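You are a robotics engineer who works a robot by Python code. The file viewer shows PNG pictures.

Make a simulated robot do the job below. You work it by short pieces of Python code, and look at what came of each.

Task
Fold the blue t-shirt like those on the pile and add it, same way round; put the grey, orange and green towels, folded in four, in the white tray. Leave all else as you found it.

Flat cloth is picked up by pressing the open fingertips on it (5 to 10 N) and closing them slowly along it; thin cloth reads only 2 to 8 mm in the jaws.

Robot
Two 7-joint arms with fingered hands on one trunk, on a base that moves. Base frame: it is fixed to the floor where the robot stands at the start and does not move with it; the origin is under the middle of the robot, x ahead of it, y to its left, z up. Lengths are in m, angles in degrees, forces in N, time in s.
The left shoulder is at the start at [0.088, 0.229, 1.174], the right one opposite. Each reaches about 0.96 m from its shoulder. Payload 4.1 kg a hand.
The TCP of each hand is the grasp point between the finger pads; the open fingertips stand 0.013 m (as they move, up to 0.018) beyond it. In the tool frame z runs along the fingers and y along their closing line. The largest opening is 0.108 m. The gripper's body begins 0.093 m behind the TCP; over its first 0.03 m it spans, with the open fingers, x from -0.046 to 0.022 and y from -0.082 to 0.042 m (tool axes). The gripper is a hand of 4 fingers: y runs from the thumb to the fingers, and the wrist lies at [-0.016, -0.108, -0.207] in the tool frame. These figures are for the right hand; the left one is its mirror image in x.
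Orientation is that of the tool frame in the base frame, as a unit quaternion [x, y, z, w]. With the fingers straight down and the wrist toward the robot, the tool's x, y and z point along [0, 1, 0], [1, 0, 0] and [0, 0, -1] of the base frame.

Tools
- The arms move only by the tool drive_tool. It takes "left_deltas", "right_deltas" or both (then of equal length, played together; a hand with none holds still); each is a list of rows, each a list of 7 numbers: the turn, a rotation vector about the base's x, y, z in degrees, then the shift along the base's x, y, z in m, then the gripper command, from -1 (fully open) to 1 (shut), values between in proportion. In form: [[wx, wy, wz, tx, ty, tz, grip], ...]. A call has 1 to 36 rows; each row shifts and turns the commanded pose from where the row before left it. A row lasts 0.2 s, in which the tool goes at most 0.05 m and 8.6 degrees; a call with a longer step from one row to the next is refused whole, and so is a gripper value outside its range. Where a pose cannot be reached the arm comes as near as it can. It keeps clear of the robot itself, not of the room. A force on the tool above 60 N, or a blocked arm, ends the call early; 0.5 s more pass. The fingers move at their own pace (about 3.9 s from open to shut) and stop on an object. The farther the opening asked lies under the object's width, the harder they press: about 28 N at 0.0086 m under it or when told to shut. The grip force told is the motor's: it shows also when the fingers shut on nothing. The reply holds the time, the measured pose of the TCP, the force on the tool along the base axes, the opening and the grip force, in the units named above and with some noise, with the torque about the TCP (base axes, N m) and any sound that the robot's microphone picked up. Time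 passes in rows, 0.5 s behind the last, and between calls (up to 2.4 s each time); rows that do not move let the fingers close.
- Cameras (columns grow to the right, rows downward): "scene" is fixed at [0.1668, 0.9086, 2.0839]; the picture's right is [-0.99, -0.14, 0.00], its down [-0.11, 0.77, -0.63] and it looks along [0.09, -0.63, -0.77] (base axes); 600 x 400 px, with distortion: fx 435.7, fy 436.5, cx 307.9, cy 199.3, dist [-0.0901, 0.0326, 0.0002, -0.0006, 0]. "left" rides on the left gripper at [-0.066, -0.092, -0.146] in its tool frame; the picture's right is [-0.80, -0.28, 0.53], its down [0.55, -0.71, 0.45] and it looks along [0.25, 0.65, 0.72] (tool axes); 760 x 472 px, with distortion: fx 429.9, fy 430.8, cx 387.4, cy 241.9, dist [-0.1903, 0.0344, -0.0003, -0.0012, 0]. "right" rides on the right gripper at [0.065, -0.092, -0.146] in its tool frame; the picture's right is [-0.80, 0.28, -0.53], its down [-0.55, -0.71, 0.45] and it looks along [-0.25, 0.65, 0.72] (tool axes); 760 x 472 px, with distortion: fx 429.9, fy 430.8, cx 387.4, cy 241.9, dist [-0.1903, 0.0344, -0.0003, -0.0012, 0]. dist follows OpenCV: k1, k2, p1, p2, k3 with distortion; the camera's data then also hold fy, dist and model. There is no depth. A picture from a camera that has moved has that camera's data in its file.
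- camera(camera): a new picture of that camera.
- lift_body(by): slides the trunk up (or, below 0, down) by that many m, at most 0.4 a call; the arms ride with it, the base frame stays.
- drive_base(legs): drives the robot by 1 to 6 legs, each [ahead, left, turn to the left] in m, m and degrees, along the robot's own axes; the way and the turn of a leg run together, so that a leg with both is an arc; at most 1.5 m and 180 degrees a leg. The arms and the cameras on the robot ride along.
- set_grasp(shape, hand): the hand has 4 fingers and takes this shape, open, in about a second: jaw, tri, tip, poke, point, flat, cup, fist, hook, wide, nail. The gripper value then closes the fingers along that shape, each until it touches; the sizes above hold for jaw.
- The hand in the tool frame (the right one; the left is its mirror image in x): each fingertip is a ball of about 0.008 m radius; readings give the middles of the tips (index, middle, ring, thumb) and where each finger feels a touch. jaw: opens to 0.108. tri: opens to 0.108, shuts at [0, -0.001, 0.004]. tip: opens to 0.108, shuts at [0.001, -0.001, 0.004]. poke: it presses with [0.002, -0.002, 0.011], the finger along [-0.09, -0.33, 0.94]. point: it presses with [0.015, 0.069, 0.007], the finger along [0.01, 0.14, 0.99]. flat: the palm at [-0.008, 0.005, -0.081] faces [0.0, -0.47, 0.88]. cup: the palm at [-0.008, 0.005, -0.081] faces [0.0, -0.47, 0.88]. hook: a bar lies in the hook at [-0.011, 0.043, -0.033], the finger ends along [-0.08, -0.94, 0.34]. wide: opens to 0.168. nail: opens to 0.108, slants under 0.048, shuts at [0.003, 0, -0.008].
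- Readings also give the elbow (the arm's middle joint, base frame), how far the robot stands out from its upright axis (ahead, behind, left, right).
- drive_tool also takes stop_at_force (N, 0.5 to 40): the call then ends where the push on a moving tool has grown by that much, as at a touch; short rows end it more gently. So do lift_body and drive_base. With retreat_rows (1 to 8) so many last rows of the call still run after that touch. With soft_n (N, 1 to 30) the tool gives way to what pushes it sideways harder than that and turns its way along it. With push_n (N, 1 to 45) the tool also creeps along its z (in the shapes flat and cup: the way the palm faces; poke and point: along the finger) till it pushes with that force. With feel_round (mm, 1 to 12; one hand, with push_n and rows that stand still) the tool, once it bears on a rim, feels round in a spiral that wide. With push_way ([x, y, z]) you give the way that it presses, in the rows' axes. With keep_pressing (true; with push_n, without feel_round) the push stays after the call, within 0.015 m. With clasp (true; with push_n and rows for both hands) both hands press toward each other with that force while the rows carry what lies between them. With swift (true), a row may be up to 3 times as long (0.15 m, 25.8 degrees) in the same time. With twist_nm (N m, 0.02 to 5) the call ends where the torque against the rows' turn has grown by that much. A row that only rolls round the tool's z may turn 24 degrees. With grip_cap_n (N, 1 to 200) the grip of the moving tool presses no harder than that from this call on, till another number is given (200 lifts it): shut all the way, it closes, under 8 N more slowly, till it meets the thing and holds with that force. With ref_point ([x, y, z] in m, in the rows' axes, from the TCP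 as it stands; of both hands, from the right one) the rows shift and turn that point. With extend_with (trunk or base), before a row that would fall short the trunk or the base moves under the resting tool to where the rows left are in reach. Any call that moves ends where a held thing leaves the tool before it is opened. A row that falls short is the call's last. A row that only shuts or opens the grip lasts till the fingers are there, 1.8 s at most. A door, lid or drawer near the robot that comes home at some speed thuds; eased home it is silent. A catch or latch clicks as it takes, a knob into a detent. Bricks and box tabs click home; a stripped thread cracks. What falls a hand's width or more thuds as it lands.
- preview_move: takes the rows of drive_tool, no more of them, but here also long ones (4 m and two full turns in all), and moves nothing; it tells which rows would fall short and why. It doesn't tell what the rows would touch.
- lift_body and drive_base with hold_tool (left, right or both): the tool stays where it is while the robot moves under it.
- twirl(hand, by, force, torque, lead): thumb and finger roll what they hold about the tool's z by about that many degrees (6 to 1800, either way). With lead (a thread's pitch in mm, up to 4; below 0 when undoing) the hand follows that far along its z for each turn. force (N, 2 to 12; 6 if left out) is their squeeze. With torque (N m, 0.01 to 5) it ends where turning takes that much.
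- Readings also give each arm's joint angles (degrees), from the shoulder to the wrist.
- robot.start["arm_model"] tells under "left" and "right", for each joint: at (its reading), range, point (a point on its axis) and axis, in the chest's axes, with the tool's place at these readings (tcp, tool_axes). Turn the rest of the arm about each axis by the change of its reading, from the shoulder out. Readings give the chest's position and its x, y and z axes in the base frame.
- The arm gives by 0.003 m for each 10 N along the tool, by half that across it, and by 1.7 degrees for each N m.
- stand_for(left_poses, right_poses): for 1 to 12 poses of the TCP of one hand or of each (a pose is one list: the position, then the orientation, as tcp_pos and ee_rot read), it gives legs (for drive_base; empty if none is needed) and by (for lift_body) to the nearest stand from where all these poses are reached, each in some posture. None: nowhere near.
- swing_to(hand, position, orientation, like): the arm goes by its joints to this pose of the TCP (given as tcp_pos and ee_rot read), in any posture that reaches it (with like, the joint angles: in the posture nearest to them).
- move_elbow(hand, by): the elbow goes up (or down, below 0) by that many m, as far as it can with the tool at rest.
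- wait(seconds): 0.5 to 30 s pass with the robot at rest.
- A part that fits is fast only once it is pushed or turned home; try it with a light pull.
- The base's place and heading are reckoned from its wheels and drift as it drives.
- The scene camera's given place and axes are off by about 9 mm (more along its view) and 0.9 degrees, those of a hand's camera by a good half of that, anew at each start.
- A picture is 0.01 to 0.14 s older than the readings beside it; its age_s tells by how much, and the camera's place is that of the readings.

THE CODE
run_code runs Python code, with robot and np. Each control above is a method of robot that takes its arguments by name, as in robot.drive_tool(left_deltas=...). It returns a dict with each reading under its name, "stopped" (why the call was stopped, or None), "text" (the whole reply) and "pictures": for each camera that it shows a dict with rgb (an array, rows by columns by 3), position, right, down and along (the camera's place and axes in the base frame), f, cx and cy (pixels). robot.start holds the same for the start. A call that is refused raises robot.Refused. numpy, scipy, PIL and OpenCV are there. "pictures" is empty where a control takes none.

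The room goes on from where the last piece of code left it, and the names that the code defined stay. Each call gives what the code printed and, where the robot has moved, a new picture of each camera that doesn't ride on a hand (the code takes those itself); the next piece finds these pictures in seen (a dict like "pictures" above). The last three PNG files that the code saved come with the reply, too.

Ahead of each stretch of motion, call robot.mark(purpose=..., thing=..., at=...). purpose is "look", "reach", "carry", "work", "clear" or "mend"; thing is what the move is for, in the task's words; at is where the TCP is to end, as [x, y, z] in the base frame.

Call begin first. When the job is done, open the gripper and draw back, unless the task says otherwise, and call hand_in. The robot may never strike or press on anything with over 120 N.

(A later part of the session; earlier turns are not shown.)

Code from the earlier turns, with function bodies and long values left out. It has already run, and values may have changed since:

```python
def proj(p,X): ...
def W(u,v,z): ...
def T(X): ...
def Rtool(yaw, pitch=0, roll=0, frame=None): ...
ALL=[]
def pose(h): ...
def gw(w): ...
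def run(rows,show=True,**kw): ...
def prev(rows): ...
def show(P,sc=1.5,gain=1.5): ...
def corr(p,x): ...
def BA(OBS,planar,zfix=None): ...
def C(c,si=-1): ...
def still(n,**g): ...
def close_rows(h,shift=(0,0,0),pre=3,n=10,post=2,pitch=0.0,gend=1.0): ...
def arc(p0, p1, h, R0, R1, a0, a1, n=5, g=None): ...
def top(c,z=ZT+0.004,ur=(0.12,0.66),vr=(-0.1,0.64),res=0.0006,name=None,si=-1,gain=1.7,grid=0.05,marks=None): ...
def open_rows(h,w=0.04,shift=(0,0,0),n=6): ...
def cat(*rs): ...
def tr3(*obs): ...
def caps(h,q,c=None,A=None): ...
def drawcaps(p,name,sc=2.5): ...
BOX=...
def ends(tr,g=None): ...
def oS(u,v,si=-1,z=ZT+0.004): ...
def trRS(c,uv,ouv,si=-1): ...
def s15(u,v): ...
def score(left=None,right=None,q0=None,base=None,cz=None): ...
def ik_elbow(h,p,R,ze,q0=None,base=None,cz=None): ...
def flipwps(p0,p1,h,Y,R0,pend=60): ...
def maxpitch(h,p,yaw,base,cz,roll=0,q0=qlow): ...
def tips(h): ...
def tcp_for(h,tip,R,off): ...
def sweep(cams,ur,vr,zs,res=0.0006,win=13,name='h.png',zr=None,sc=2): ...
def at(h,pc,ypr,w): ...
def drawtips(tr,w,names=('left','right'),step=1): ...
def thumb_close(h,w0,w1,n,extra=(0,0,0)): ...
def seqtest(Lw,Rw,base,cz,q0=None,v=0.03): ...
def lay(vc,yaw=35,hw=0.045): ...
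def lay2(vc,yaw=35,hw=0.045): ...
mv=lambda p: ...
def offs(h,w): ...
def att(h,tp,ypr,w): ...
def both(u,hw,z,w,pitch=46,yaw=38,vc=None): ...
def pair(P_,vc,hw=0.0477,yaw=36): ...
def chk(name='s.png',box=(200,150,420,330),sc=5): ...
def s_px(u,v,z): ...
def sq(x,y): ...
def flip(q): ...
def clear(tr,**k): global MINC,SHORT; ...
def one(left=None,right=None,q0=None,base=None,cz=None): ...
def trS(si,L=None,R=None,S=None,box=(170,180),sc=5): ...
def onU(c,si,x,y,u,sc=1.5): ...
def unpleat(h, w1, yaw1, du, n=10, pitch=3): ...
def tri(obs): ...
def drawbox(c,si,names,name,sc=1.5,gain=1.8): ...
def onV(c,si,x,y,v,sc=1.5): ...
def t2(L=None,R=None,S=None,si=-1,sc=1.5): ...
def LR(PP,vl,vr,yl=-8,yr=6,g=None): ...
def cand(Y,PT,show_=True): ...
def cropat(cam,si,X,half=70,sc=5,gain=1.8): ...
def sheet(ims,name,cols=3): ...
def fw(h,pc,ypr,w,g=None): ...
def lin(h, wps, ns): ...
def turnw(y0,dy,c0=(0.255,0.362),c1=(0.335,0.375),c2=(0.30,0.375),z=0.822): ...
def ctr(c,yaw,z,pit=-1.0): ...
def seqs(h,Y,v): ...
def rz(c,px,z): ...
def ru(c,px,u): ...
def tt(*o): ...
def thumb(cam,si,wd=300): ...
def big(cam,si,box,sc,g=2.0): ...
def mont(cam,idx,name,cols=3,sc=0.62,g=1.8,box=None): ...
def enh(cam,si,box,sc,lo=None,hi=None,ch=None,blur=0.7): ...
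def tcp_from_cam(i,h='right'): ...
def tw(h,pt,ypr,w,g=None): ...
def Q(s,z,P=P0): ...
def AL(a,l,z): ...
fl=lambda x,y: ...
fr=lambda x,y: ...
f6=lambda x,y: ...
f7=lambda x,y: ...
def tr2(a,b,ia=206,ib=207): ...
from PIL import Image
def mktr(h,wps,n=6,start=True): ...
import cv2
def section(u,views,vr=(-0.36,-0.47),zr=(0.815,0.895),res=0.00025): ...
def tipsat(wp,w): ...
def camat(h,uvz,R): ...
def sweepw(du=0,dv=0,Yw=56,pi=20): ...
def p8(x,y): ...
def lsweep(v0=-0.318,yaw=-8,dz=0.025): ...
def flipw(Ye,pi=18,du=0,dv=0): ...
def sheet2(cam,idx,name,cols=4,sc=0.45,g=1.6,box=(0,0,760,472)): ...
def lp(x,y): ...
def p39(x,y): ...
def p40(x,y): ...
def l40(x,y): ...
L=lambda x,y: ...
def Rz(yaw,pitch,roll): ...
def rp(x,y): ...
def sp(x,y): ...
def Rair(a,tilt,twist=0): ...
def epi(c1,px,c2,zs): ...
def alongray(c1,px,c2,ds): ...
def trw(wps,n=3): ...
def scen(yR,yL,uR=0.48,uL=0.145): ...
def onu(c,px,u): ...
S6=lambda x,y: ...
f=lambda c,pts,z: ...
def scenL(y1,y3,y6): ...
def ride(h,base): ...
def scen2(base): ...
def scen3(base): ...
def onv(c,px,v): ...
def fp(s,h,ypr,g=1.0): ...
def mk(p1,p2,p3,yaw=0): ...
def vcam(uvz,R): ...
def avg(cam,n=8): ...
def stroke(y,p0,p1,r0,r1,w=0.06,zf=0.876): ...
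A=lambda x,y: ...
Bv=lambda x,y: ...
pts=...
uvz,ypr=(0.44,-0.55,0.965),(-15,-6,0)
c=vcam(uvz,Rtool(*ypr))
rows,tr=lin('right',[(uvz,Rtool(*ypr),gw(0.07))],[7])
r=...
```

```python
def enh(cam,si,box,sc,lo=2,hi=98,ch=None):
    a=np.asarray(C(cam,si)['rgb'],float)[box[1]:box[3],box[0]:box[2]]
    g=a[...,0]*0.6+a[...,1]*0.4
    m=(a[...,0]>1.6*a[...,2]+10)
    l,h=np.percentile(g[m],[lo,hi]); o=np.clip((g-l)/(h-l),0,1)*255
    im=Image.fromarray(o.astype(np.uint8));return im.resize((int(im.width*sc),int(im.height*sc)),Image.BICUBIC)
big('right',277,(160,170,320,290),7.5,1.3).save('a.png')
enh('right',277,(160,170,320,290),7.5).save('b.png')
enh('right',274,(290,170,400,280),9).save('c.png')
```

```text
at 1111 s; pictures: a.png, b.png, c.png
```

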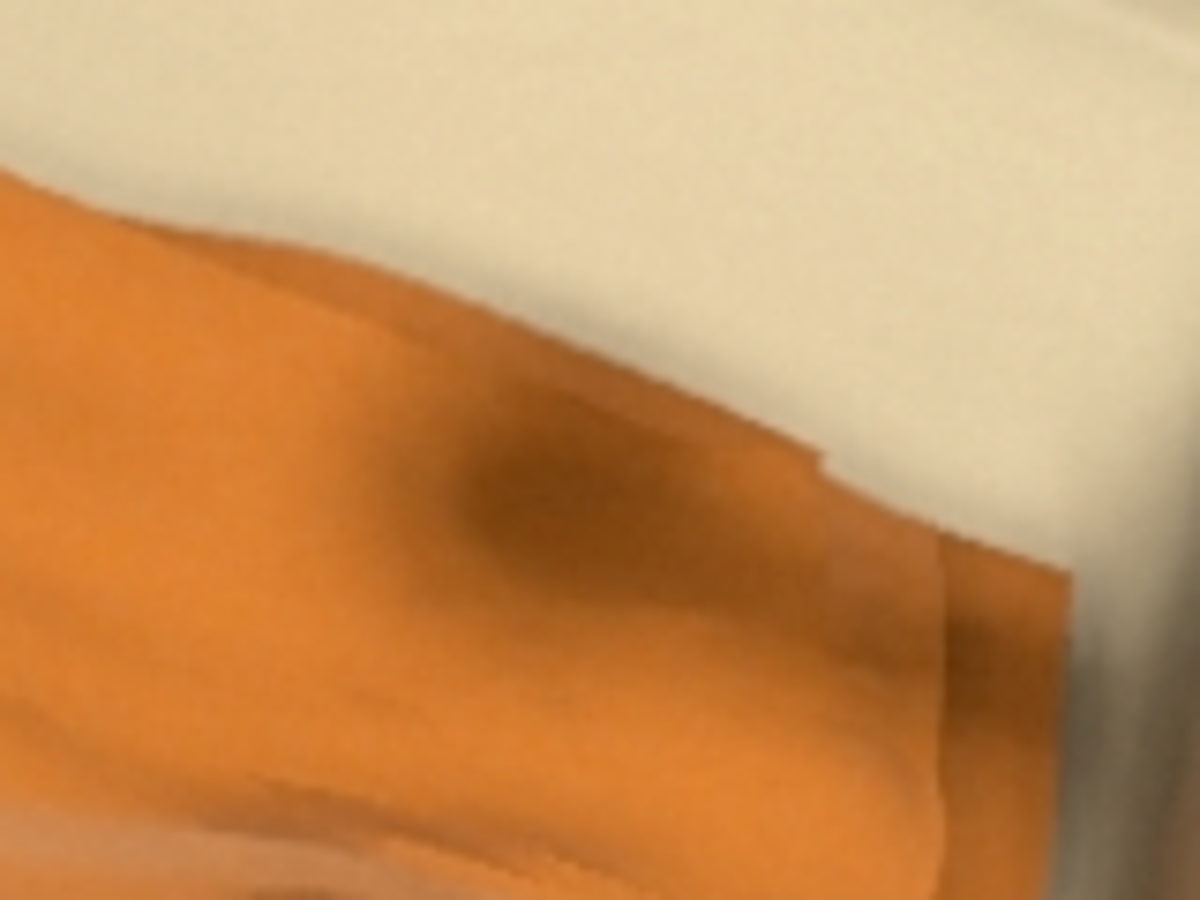

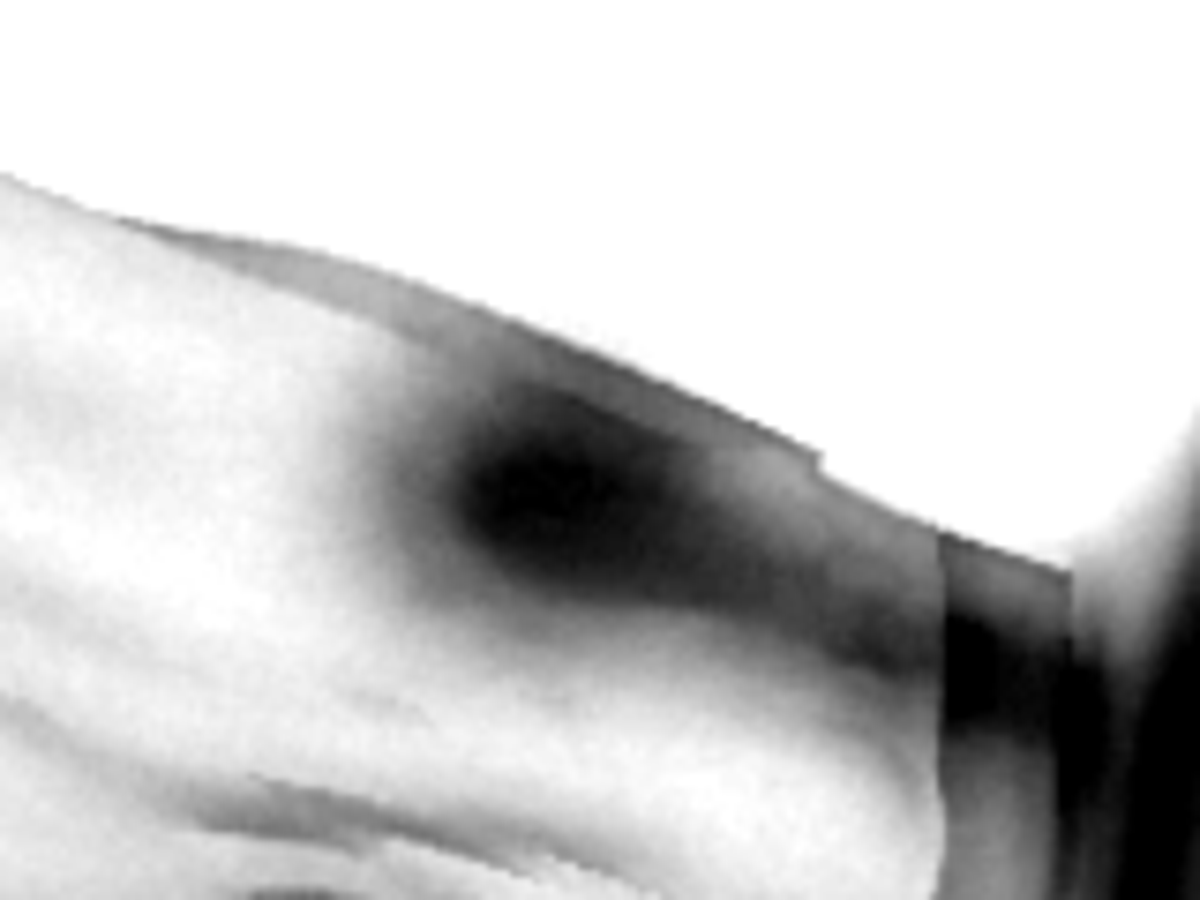

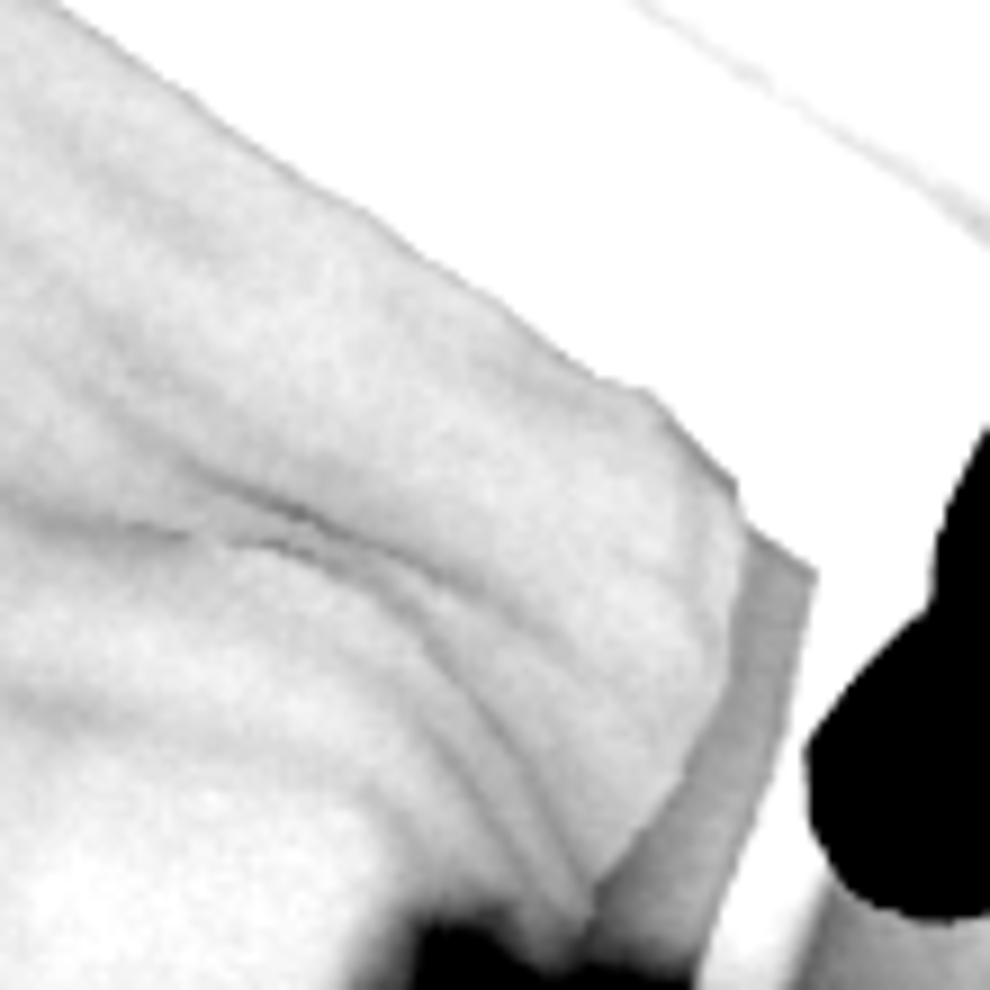

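```python
A=lambda x,y:('right',274,290+x/9,170+y/9)
Bv=lambda x,y:('right',277,160+x/7.5,170+y/7.5)
print('2nd corner',tri([A(818,573),Bv(1075,573)]))
print('top corner',tri([A(737,485),Bv(938,530)]))
print('top hem kink',tri([A(650,392),Bv(818,470)]))
A2=lambda x,y:('right',274,200+x/5,140+y/5); B2=lambda x,y:('right',277,x/2.8,100+y/2.8)
print('stripe top far edge',tri([A2(800,615),B2(765,610)]),'stripe near',tri([A2(775,670),B2(748,665)]))
print('2nd stripe',tri([A2(852,635),B2(820,598)]),tri([A2(835,680),B2(808,675)]))
print('ridge',tri([A2(600,452),B2(560,532)]))
print('stripe left',tri([A2(232,262),B2(188,425)]),tri([A2(190,362),B2(168,535)]))
print('floor corner',tri([('right',273,925/2.3,462/2.3),B2(930,225)]))
print('grey corner',tri([('right',274,60+878/6,100+1015/6),B2(103,845)]))
print('third corner at floor heights',[rz(C('right',277),(160+822/7.5,170+455/7.5),z).round(3) for z in(0.825,0.83,0.835)])
# dense stereo on the orange
def dense(siA,siB,ur,vr,zs,res=0.001,win=15):
    us=np.arange(ur[1],ur[0],-res);vs=np.arange(vr[1],vr[0],-res);U,V=np.meshgrid(us,vs,indexing='ij');out=[]
    def samp(si,z):
        c=C('right',si);X=W(0,0,0)[None,:]+np.outer(U.ravel(),W(1,0,0)-W(0,0,0))+np.outer(V.ravel(),W(0,1,0)-W(0,0,0));X[:,2]=z
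        Rc=np.array([c['right'],c['down'],c['along']]);x=(X-np.array(c['position']))@Rc.T
        K=np.array([[c['f'],0,c['cx']],[0,c.get('fy',c['f']),c['cy']],[0,0,1]])
        px,_=cv2.projectPoints(x.reshape(-1,1,3),np.zeros(3),np.zeros(3),K,np.array(c['dist'],float));px=px.reshape(U.shape+(2,)).astype(np.float32)
        a=np.asarray(c['rgb'],np.float32);ch=a[...,2]/(a[...,0]+1)
        return cv2.remap(ch,px[...,0],px[...,1],cv2.INTER_LINEAR)
    for z in zs:
        a=samp(siA,z);b=samp(siB,z);k=lambda x:cv2.GaussianBlur(x,(0,0),win/3)
        a=a-k(a);b=b-k(b);out.append(k(a*b)/np.sqrt(k(a*a)*k(b*b)+1e-12))
    return us,vs,np.array(out)
zs=np.arange(0.82,0.875,0.002);us,vs,sc=dense(274,277,(0.42,0.50),(-0.545,-0.385),zs,win=18)
for u in(0.44,0.45,0.46):
    i=np.argmin(abs(us-u));print(u,[(round(float(v),3),round(float(zs[sc[:,i,np.argmin(abs(vs-v))].argmax()]),3),round(float(sc[:,i,np.argmin(abs(vs-v))].max()),1)) for v in np.arange(-0.405,-0.54,-0.015)])
```

```text
2nd corner (array([ 0.53 , -0.536,  0.827]), [0.0009, 0.0009])
top corner (array([ 0.523, -0.519,  0.84 ]), [0.001, 0.001])
top hem kink (array([ 0.521, -0.503,  0.848]), [0.0023, 0.0023])
stripe top far edge (array([ 0.465, -0.524,  0.84 ]), [0.0009, 0.0009]) stripe near (array([ 0.452, -0.525,  0.837]), [0.0006, 0.0006])
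2nd stripe (array([ 0.475, -0.539,  0.832]), [0.0011, 0.0011]) (array([ 0.451, -0.536,  0.846]), [0.0016, 0.0016])
ridge (array([ 0.466, -0.472,  0.849]), [0.0022, 0.0022])
stripe left (array([ 0.465, -0.388,  0.839]), [0.0011, 0.0011]) (array([ 0.441, -0.393,  0.835]), [0.001, 0.001])
floor corner (array([ 0.597, -0.545,  0.83 ]), [0.0015, 0.0015])
grey corner (array([ 0.376, -0.4  ,  0.823]), [0.0016, 0.0016])
third corner at floor heights [array([ 0.534, -0.509,  0.825]), array([ 0.531, -0.508,  0.83 ]), array([ 0.529, -0.508,  0.835])]
0.44 [(-0.405, 0.82, 0.8), (-0.42, 0.844, 0.9), (-0.435, 0.846, 0.8), (-0.45, 0.852, 0.7), (-0.465, 0.856, 0.8), (-0.48, 0.858, 0.8), (-0.495, 0.856, 0.5), (-0.51, 0.826, 0.4), (-0.525, 0.83, 0.7), (-0.54, 0.828, 0.8)]
0.45 [(-0.405, 0.842, 0.6), (-0.42, 0.846, 0.9), (-0.435, 0.846, 0.8), (-0.45, 0.85, 0.5), (-0.465, 0.856, 0.7), (-0.48, 0.856, 0.8), (-0.495, 0.852, 0.6), (-0.51, 0.826, 0.6), (-0.525, 0.828, 0.6), (-0.54, 0.826, 0.8)]
0.46 [(-0.405, 0.844, 0.7), (-0.42, 0.846, 0.9), (-0.435, 0.846, 0.9), (-0.45, 0.85, 0.7), (-0.465, 0.854, 0.6), (-0.48, 0.856, 0.7), (-0.495, 0.852, 0.5), (-0.51, 0.824, 0.5), (-0.525, 0.828, 0.5), (-0.54, 0.824, 0.8)]
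at 1111 s; pictures: none, as the robot has not moved
```

```python
a274=np.asarray(C('right',274)['rgb'],np.float32); m274=a274[...,2]/(a274[...,0]+1)
def hemz(px,si=277):
    zs=np.arange(0.815,0.875,0.0005);vals=[]
    for z in zs:
        X=rz(C('right',si),px,z);q=np.array(proj(C('right',274),W(*X))).ravel()
        vals.append(cv2.getRectSubPix(m274,(1,1),(float(q[0]),float(q[1])))[0,0])
    vals=np.array(vals);thr=(0.2+0.76)/2
    k=np.where((vals[:-1]>thr)!=(vals[1:]>thr))[0]
    return [rz(C('right',si),px,zs[i]).round(3).tolist() for i in k]
print(m274[190,330],m274[230,330])
for x,y in [(270,222),(330,218),(380,232),(430,252),(480,274)]: print('far hem',hemz((x/2.8,100+y/2.8)))
for x,y in [(240,270),(340,310),(430,350),(560,388),(680,437),(820,475),(880,505)]: print('top hem',hemz((160+x/7.5,170+y/7.5)))
for x,y in [(300,248),(500,315),(700,400),(815,452)]: print('third hem (upper bound)',hemz((160+x/7.5,170+y/7.5)))
enh('right',274,(200,150,400,380),5,1,99).save('a.png')
enh('right',277,(30,160,320,472),3.7,1,99).save('b.png')
```

```text
0.6627219 0.25531915
far hem [[0.512, -0.388, 0.85]]
far hem [[0.518, -0.4, 0.849]]
far hem [[0.519, -0.412, 0.851]]
far hem [[0.519, -0.424, 0.85]]
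far hem [[0.518, -0.437, 0.85]]
top hem [[0.518, -0.451, 0.849]]
top hem [[0.517, -0.46, 0.852]]
top hem [[0.517, -0.469, 0.851]]
top hem [[0.518, -0.481, 0.849]]
top hem [[0.519, -0.493, 0.848]]
top hem [[0.522, -0.506, 0.845]]
top hem [[0.522, -0.513, 0.842]]
third hem (upper bound) [[0.527, -0.455, 0.841]]
third hem (upper bound) [[0.529, -0.474, 0.839]]
third hem (upper bound) [[0.528, -0.494, 0.839]]
third hem (upper bound) [[0.525, -0.506, 0.842]]
at 1111 s; pictures: a.png, b.png
```

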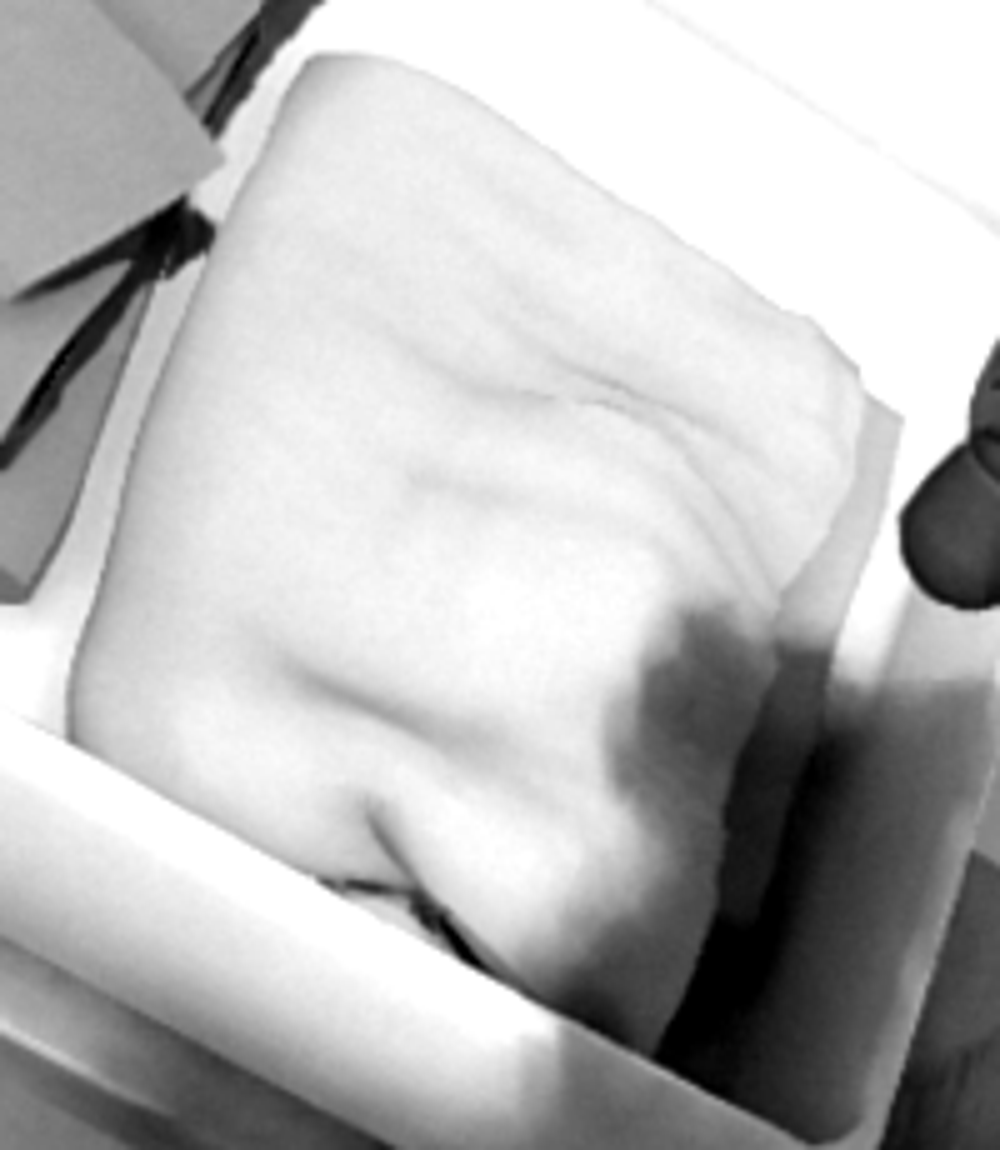

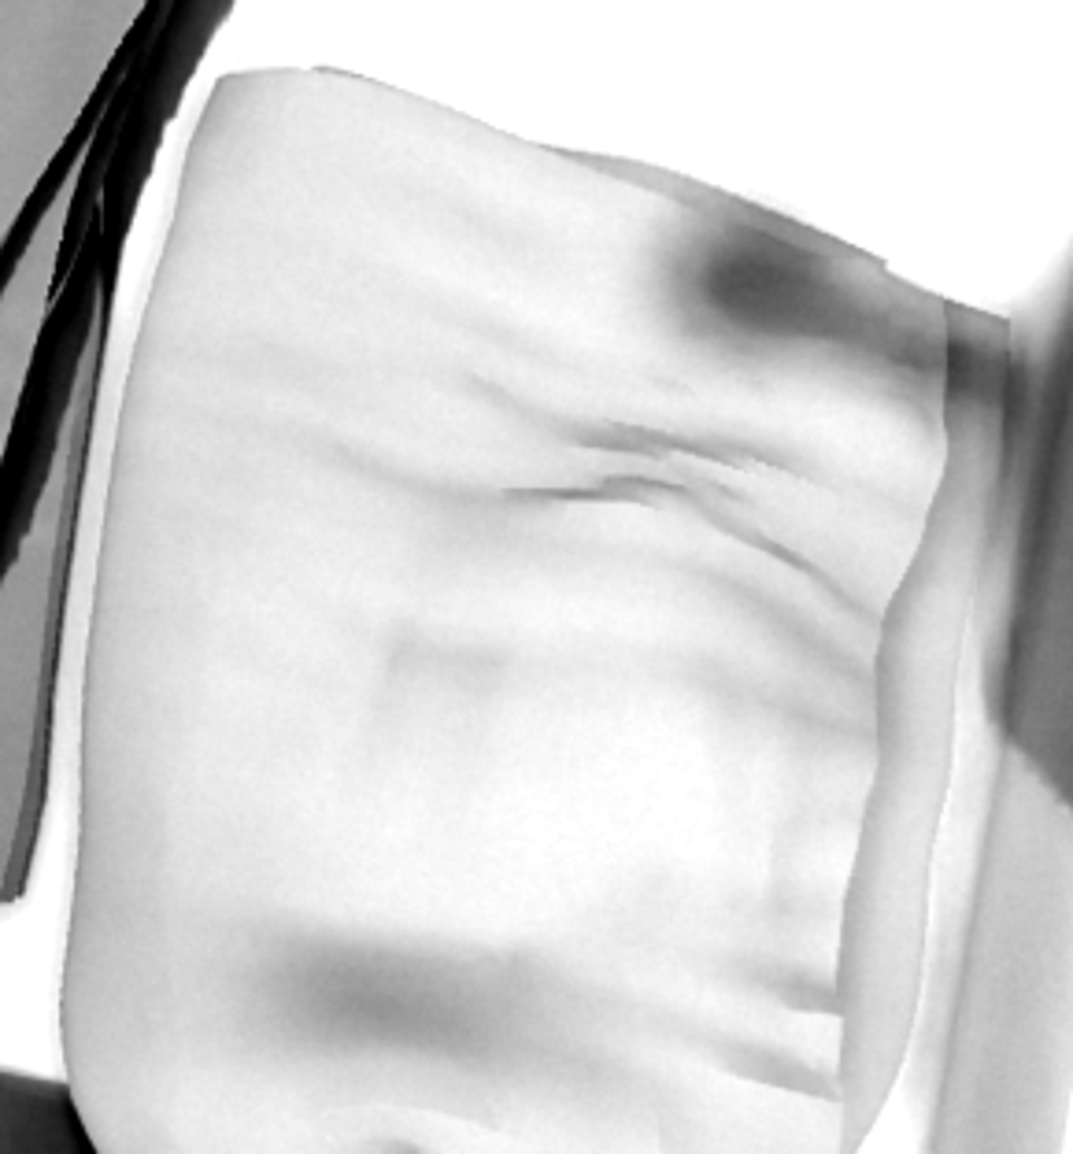

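```python
for i in range(196,217):
    if 'right' in ALL[i]: print(i,T(ALL[i]['right']['position']).round(2),end='; ')
sheet2('right',list(range(204,216)),'a.png',3,0.68,1.9,(0,0,760,472))
big('right',275,(130,330,370,472),5,1.9).save('b.png')
big('right',276,(120,150,330,320),5.5,1.7).save('c.png')
```

```text
196 [0.03 0.31 0.94]; 197 [-0.03  0.26  0.87]; 198 [-0.02  0.28  0.9 ]; 199 [-0.02  0.28  0.88]; 200 [-0.03  0.28  0.86]; 201 [-0.03  0.28  0.84]; 202 [-0.04  0.28  0.87]; 203 [0.06 0.33 1.15]; 204 [ 0.1  -0.24  1.16]; 205 [ 0.36 -0.24  0.98]; 206 [ 0.27 -0.29  1.1 ]; 207 [ 0.28 -0.25  1.  ]; 208 [ 0.32 -0.26  0.99]; 209 [ 0.3  -0.33  0.99]; 210 [ 0.29 -0.32  1.08]; 211 [ 0.31 -0.25  0.97]; 212 [ 0.33 -0.22  0.98]; 213 [ 0.3  -0.32  1.08]; 214 [ 0.3  -0.32  1.08]; 215 [ 0.31 -0.21  0.99]; 216 [ 0.28 -0.45  1.13];
at 1111 s; pictures: a.png, b.png, c.png
```

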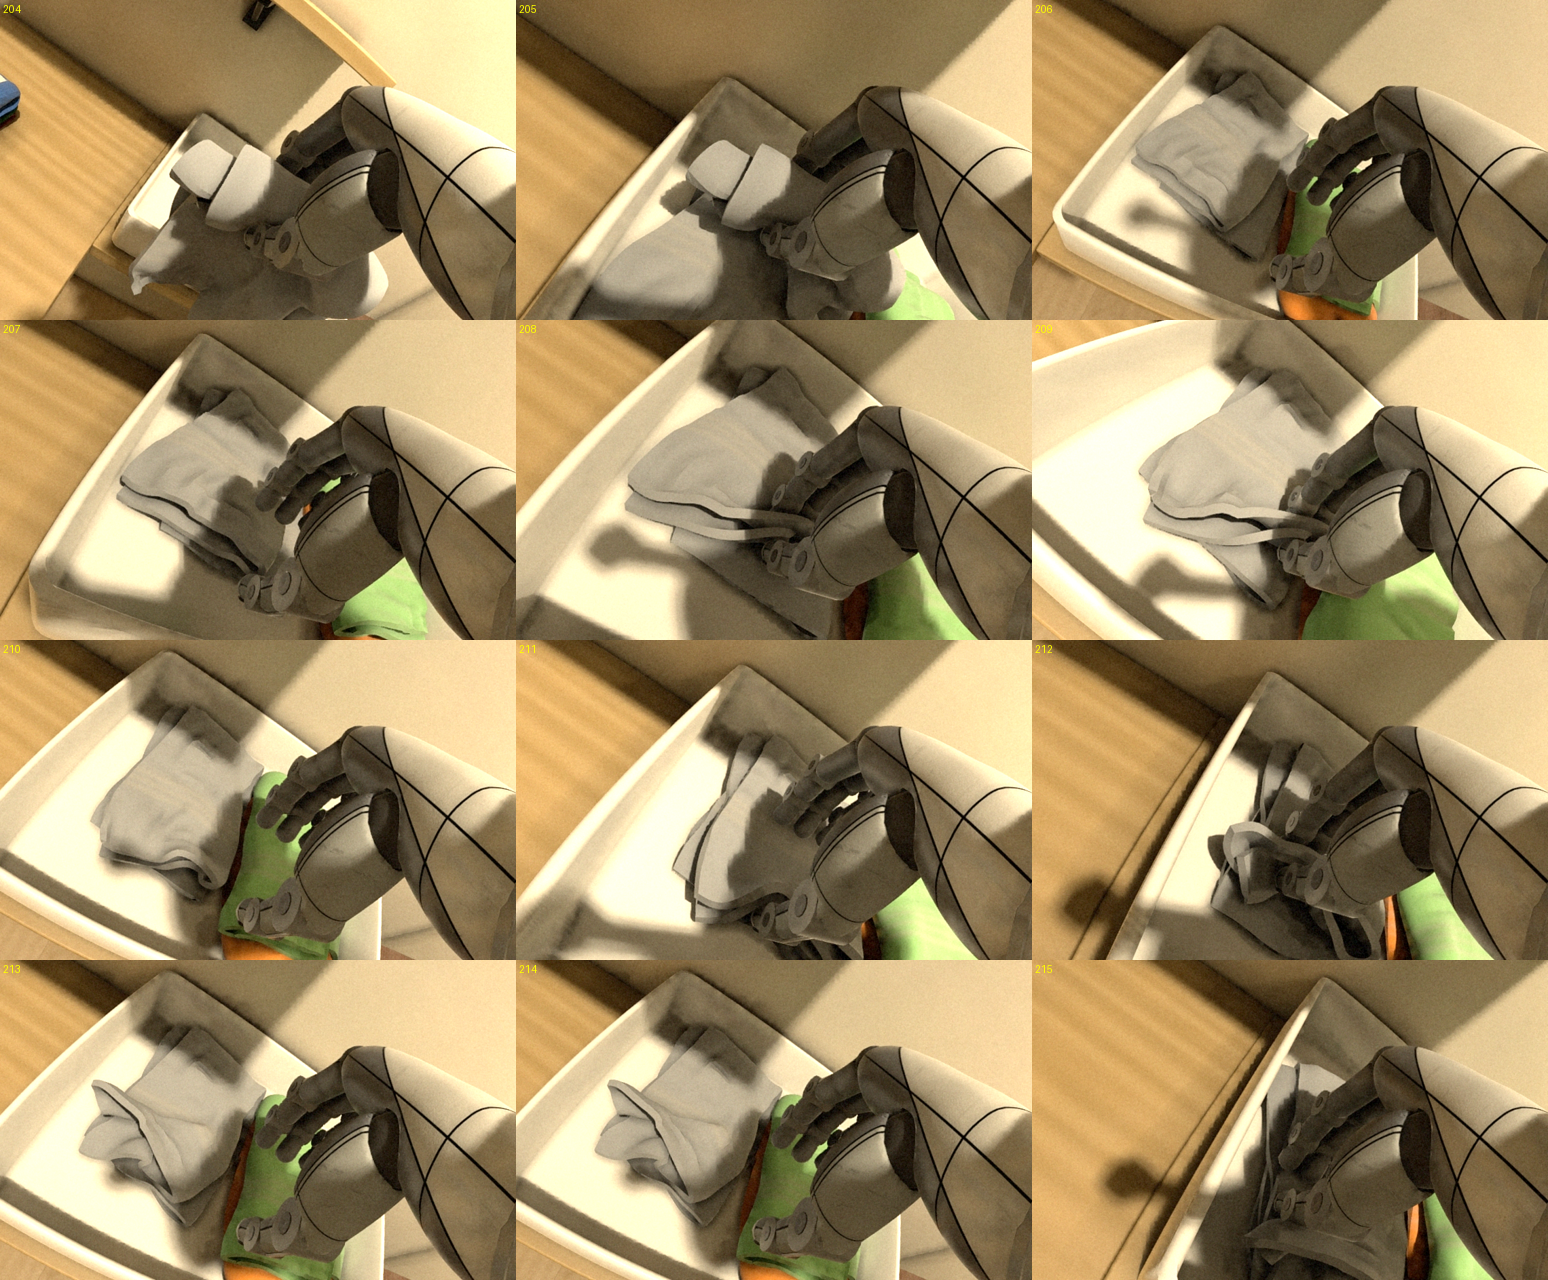

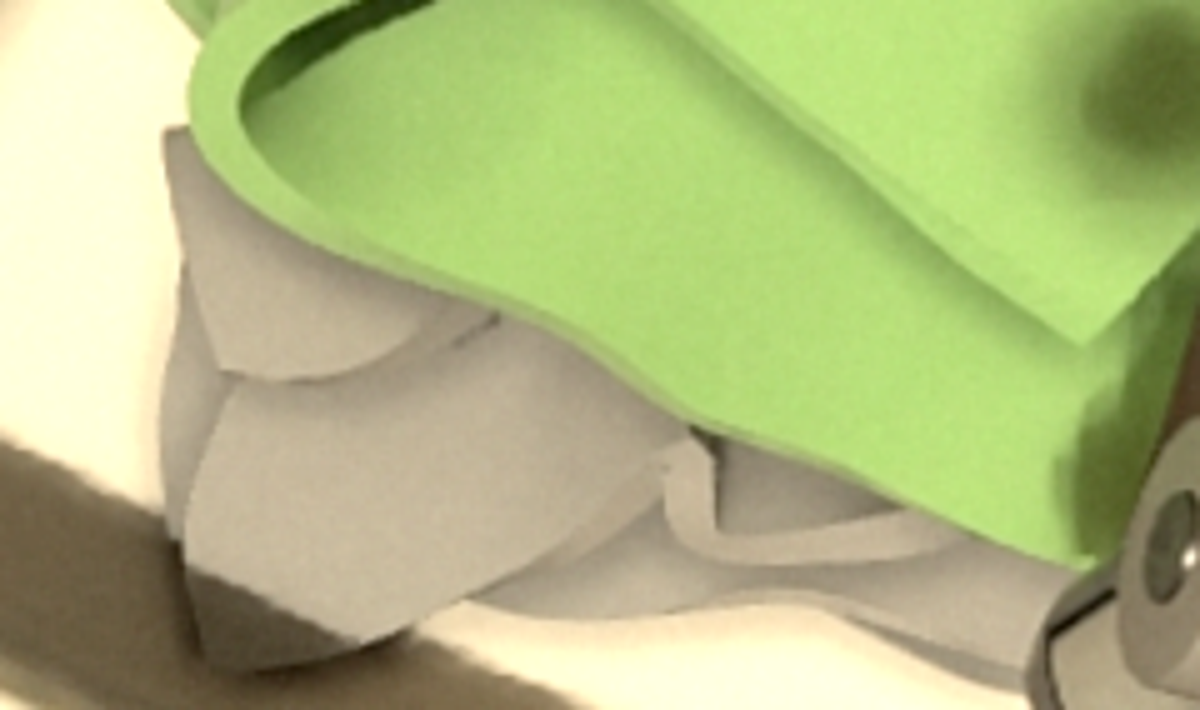

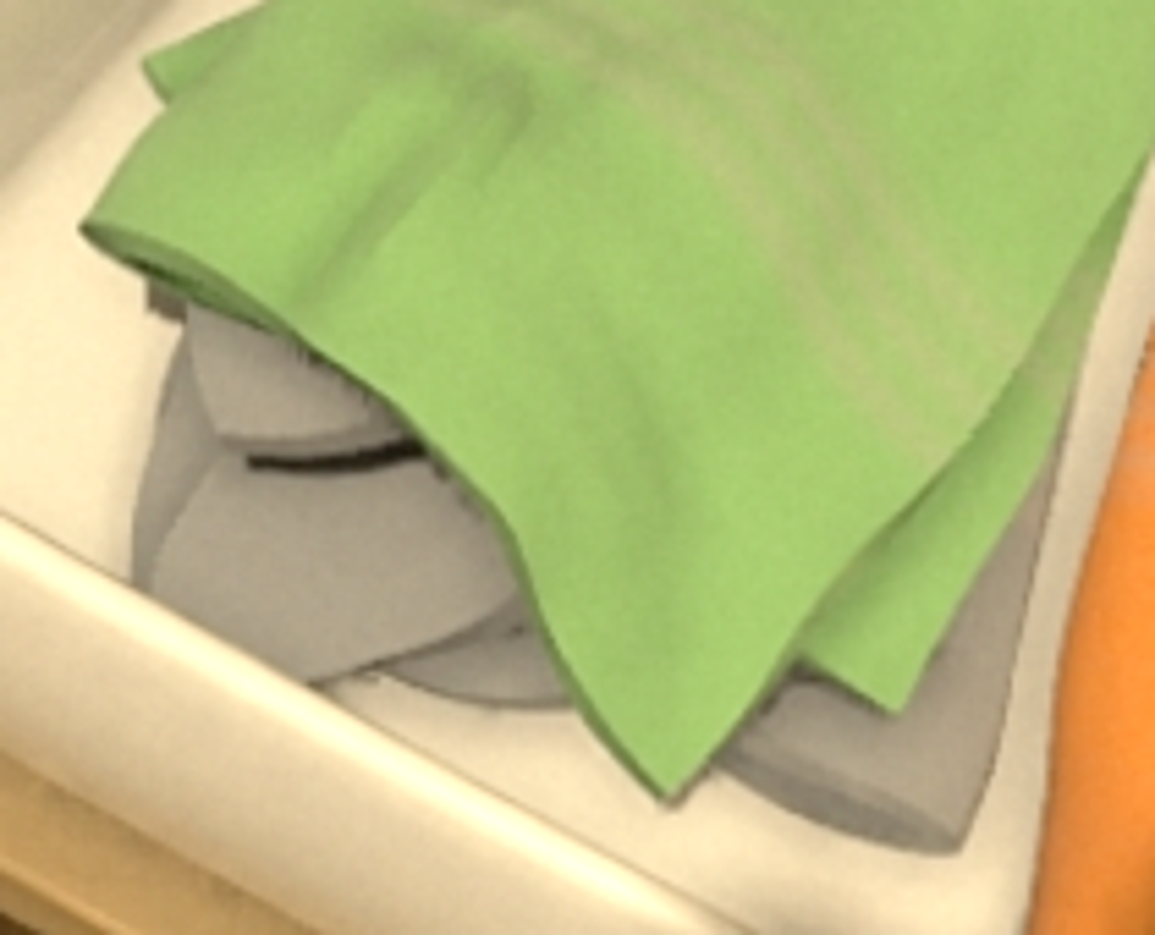

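```python
big('right',208,(130,60,520,472),2.8,2.2).save('a.png')
big('right',213,(90,80,420,400),3.5,1.8).save('b.png')
top('right',z=0.838,ur=(0.3,0.62),vr=(-0.45,-0.2),res=0.0003,name='c.png',gain=1.8,si=213)
```

```text
at 1111 s; pictures: a.png, b.png, c.png
```

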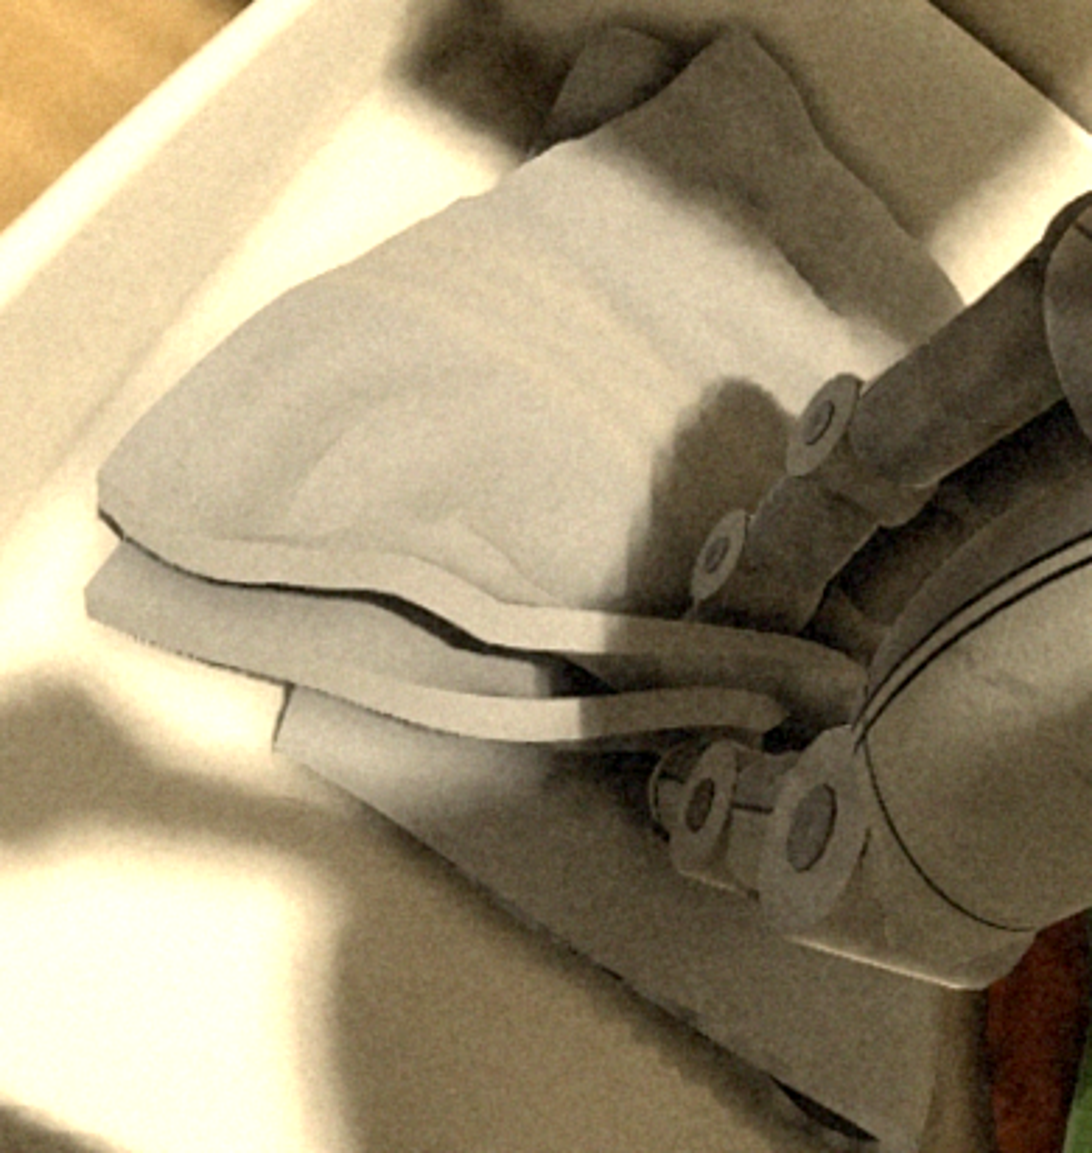

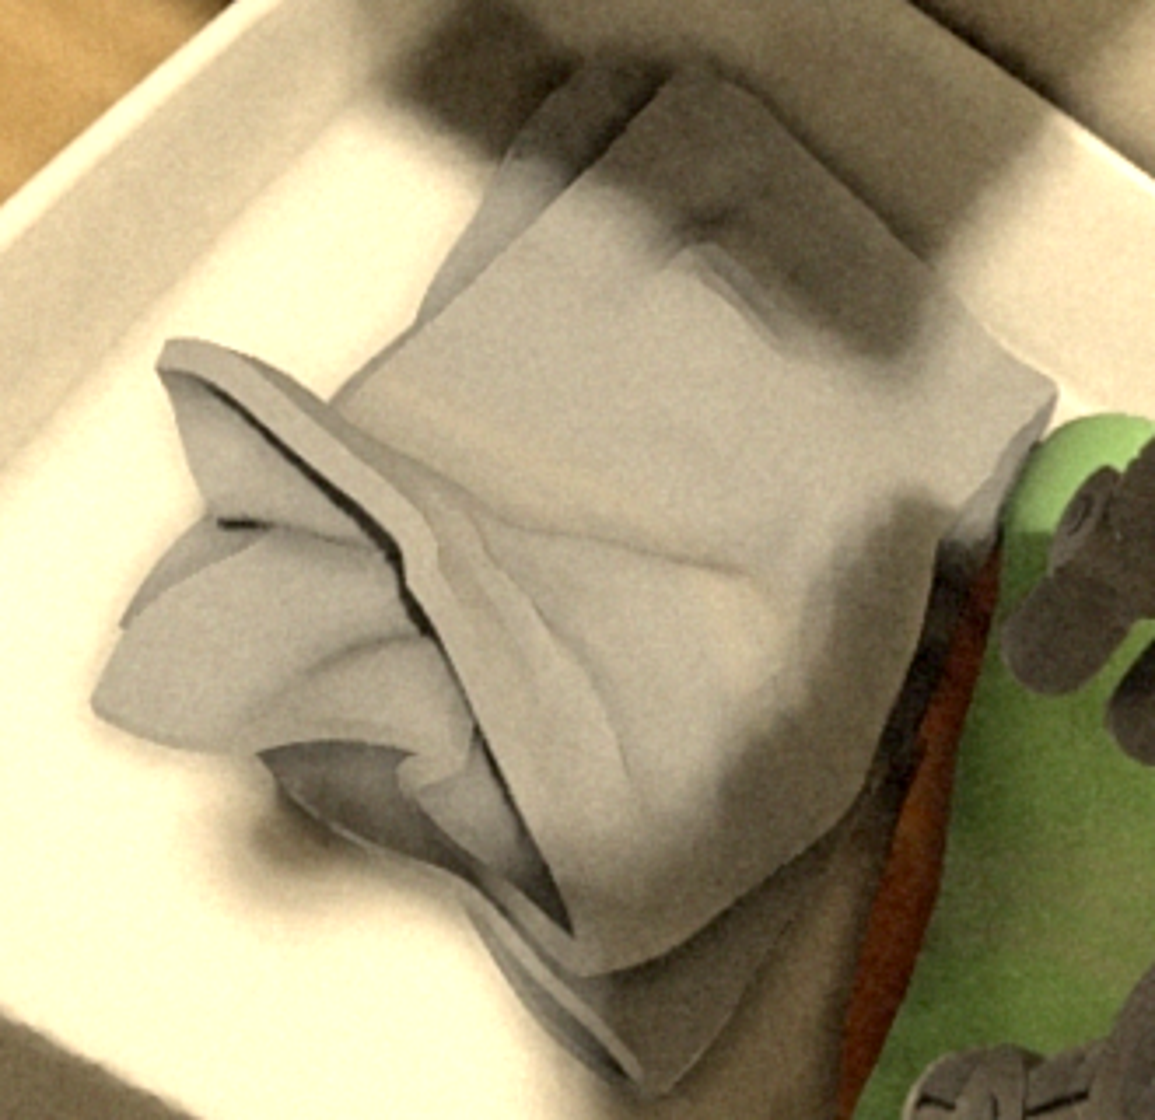

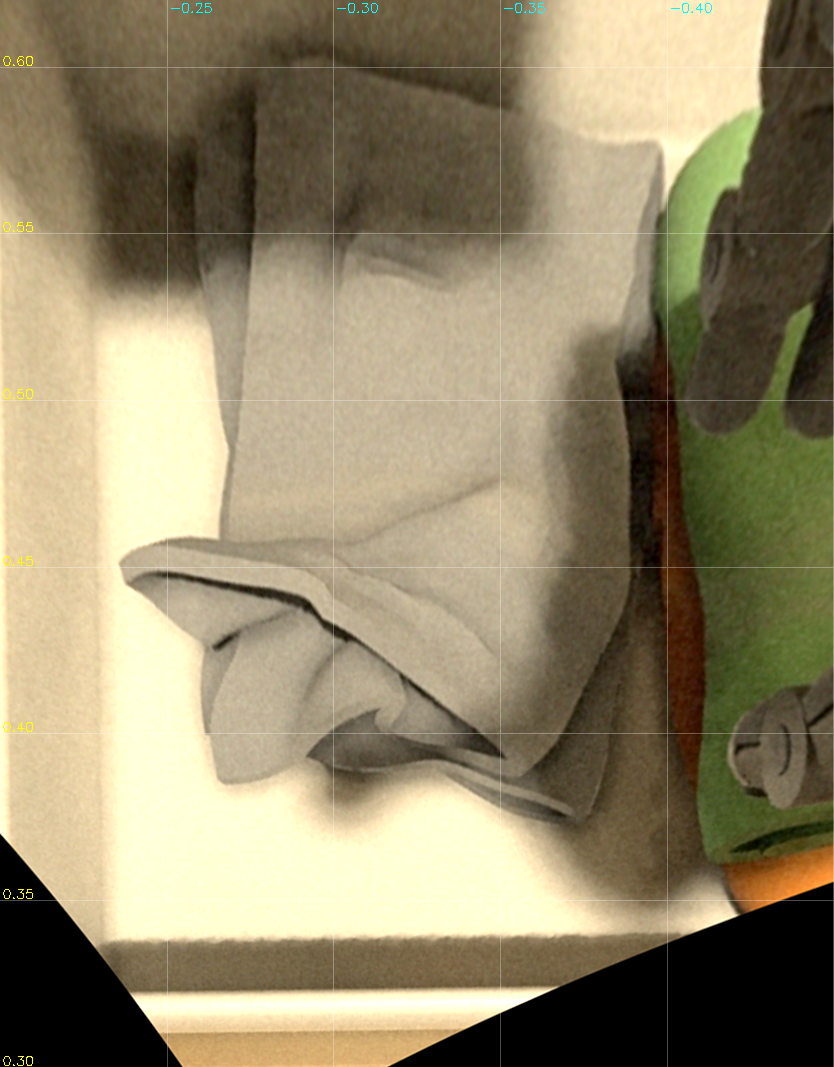

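```python
idx=[i for i in range(184,204) if 'scene' in ALL[i]]
sheet2('scene',idx,'a.png',5,2.0,1.4,(260,250,420,400))
sheet2('right',[i for i in range(188,204) if 'right' in ALL[i]],'b.png',4,0.52,1.8,(0,0,760,472))
top('right',z=0.838,ur=(0.3,0.62),vr=(-0.45,-0.2),res=0.0003,name='c.png',gain=1.9,si=206)
```

```text
at 1111 s; pictures: a.png, b.png, c.png
```

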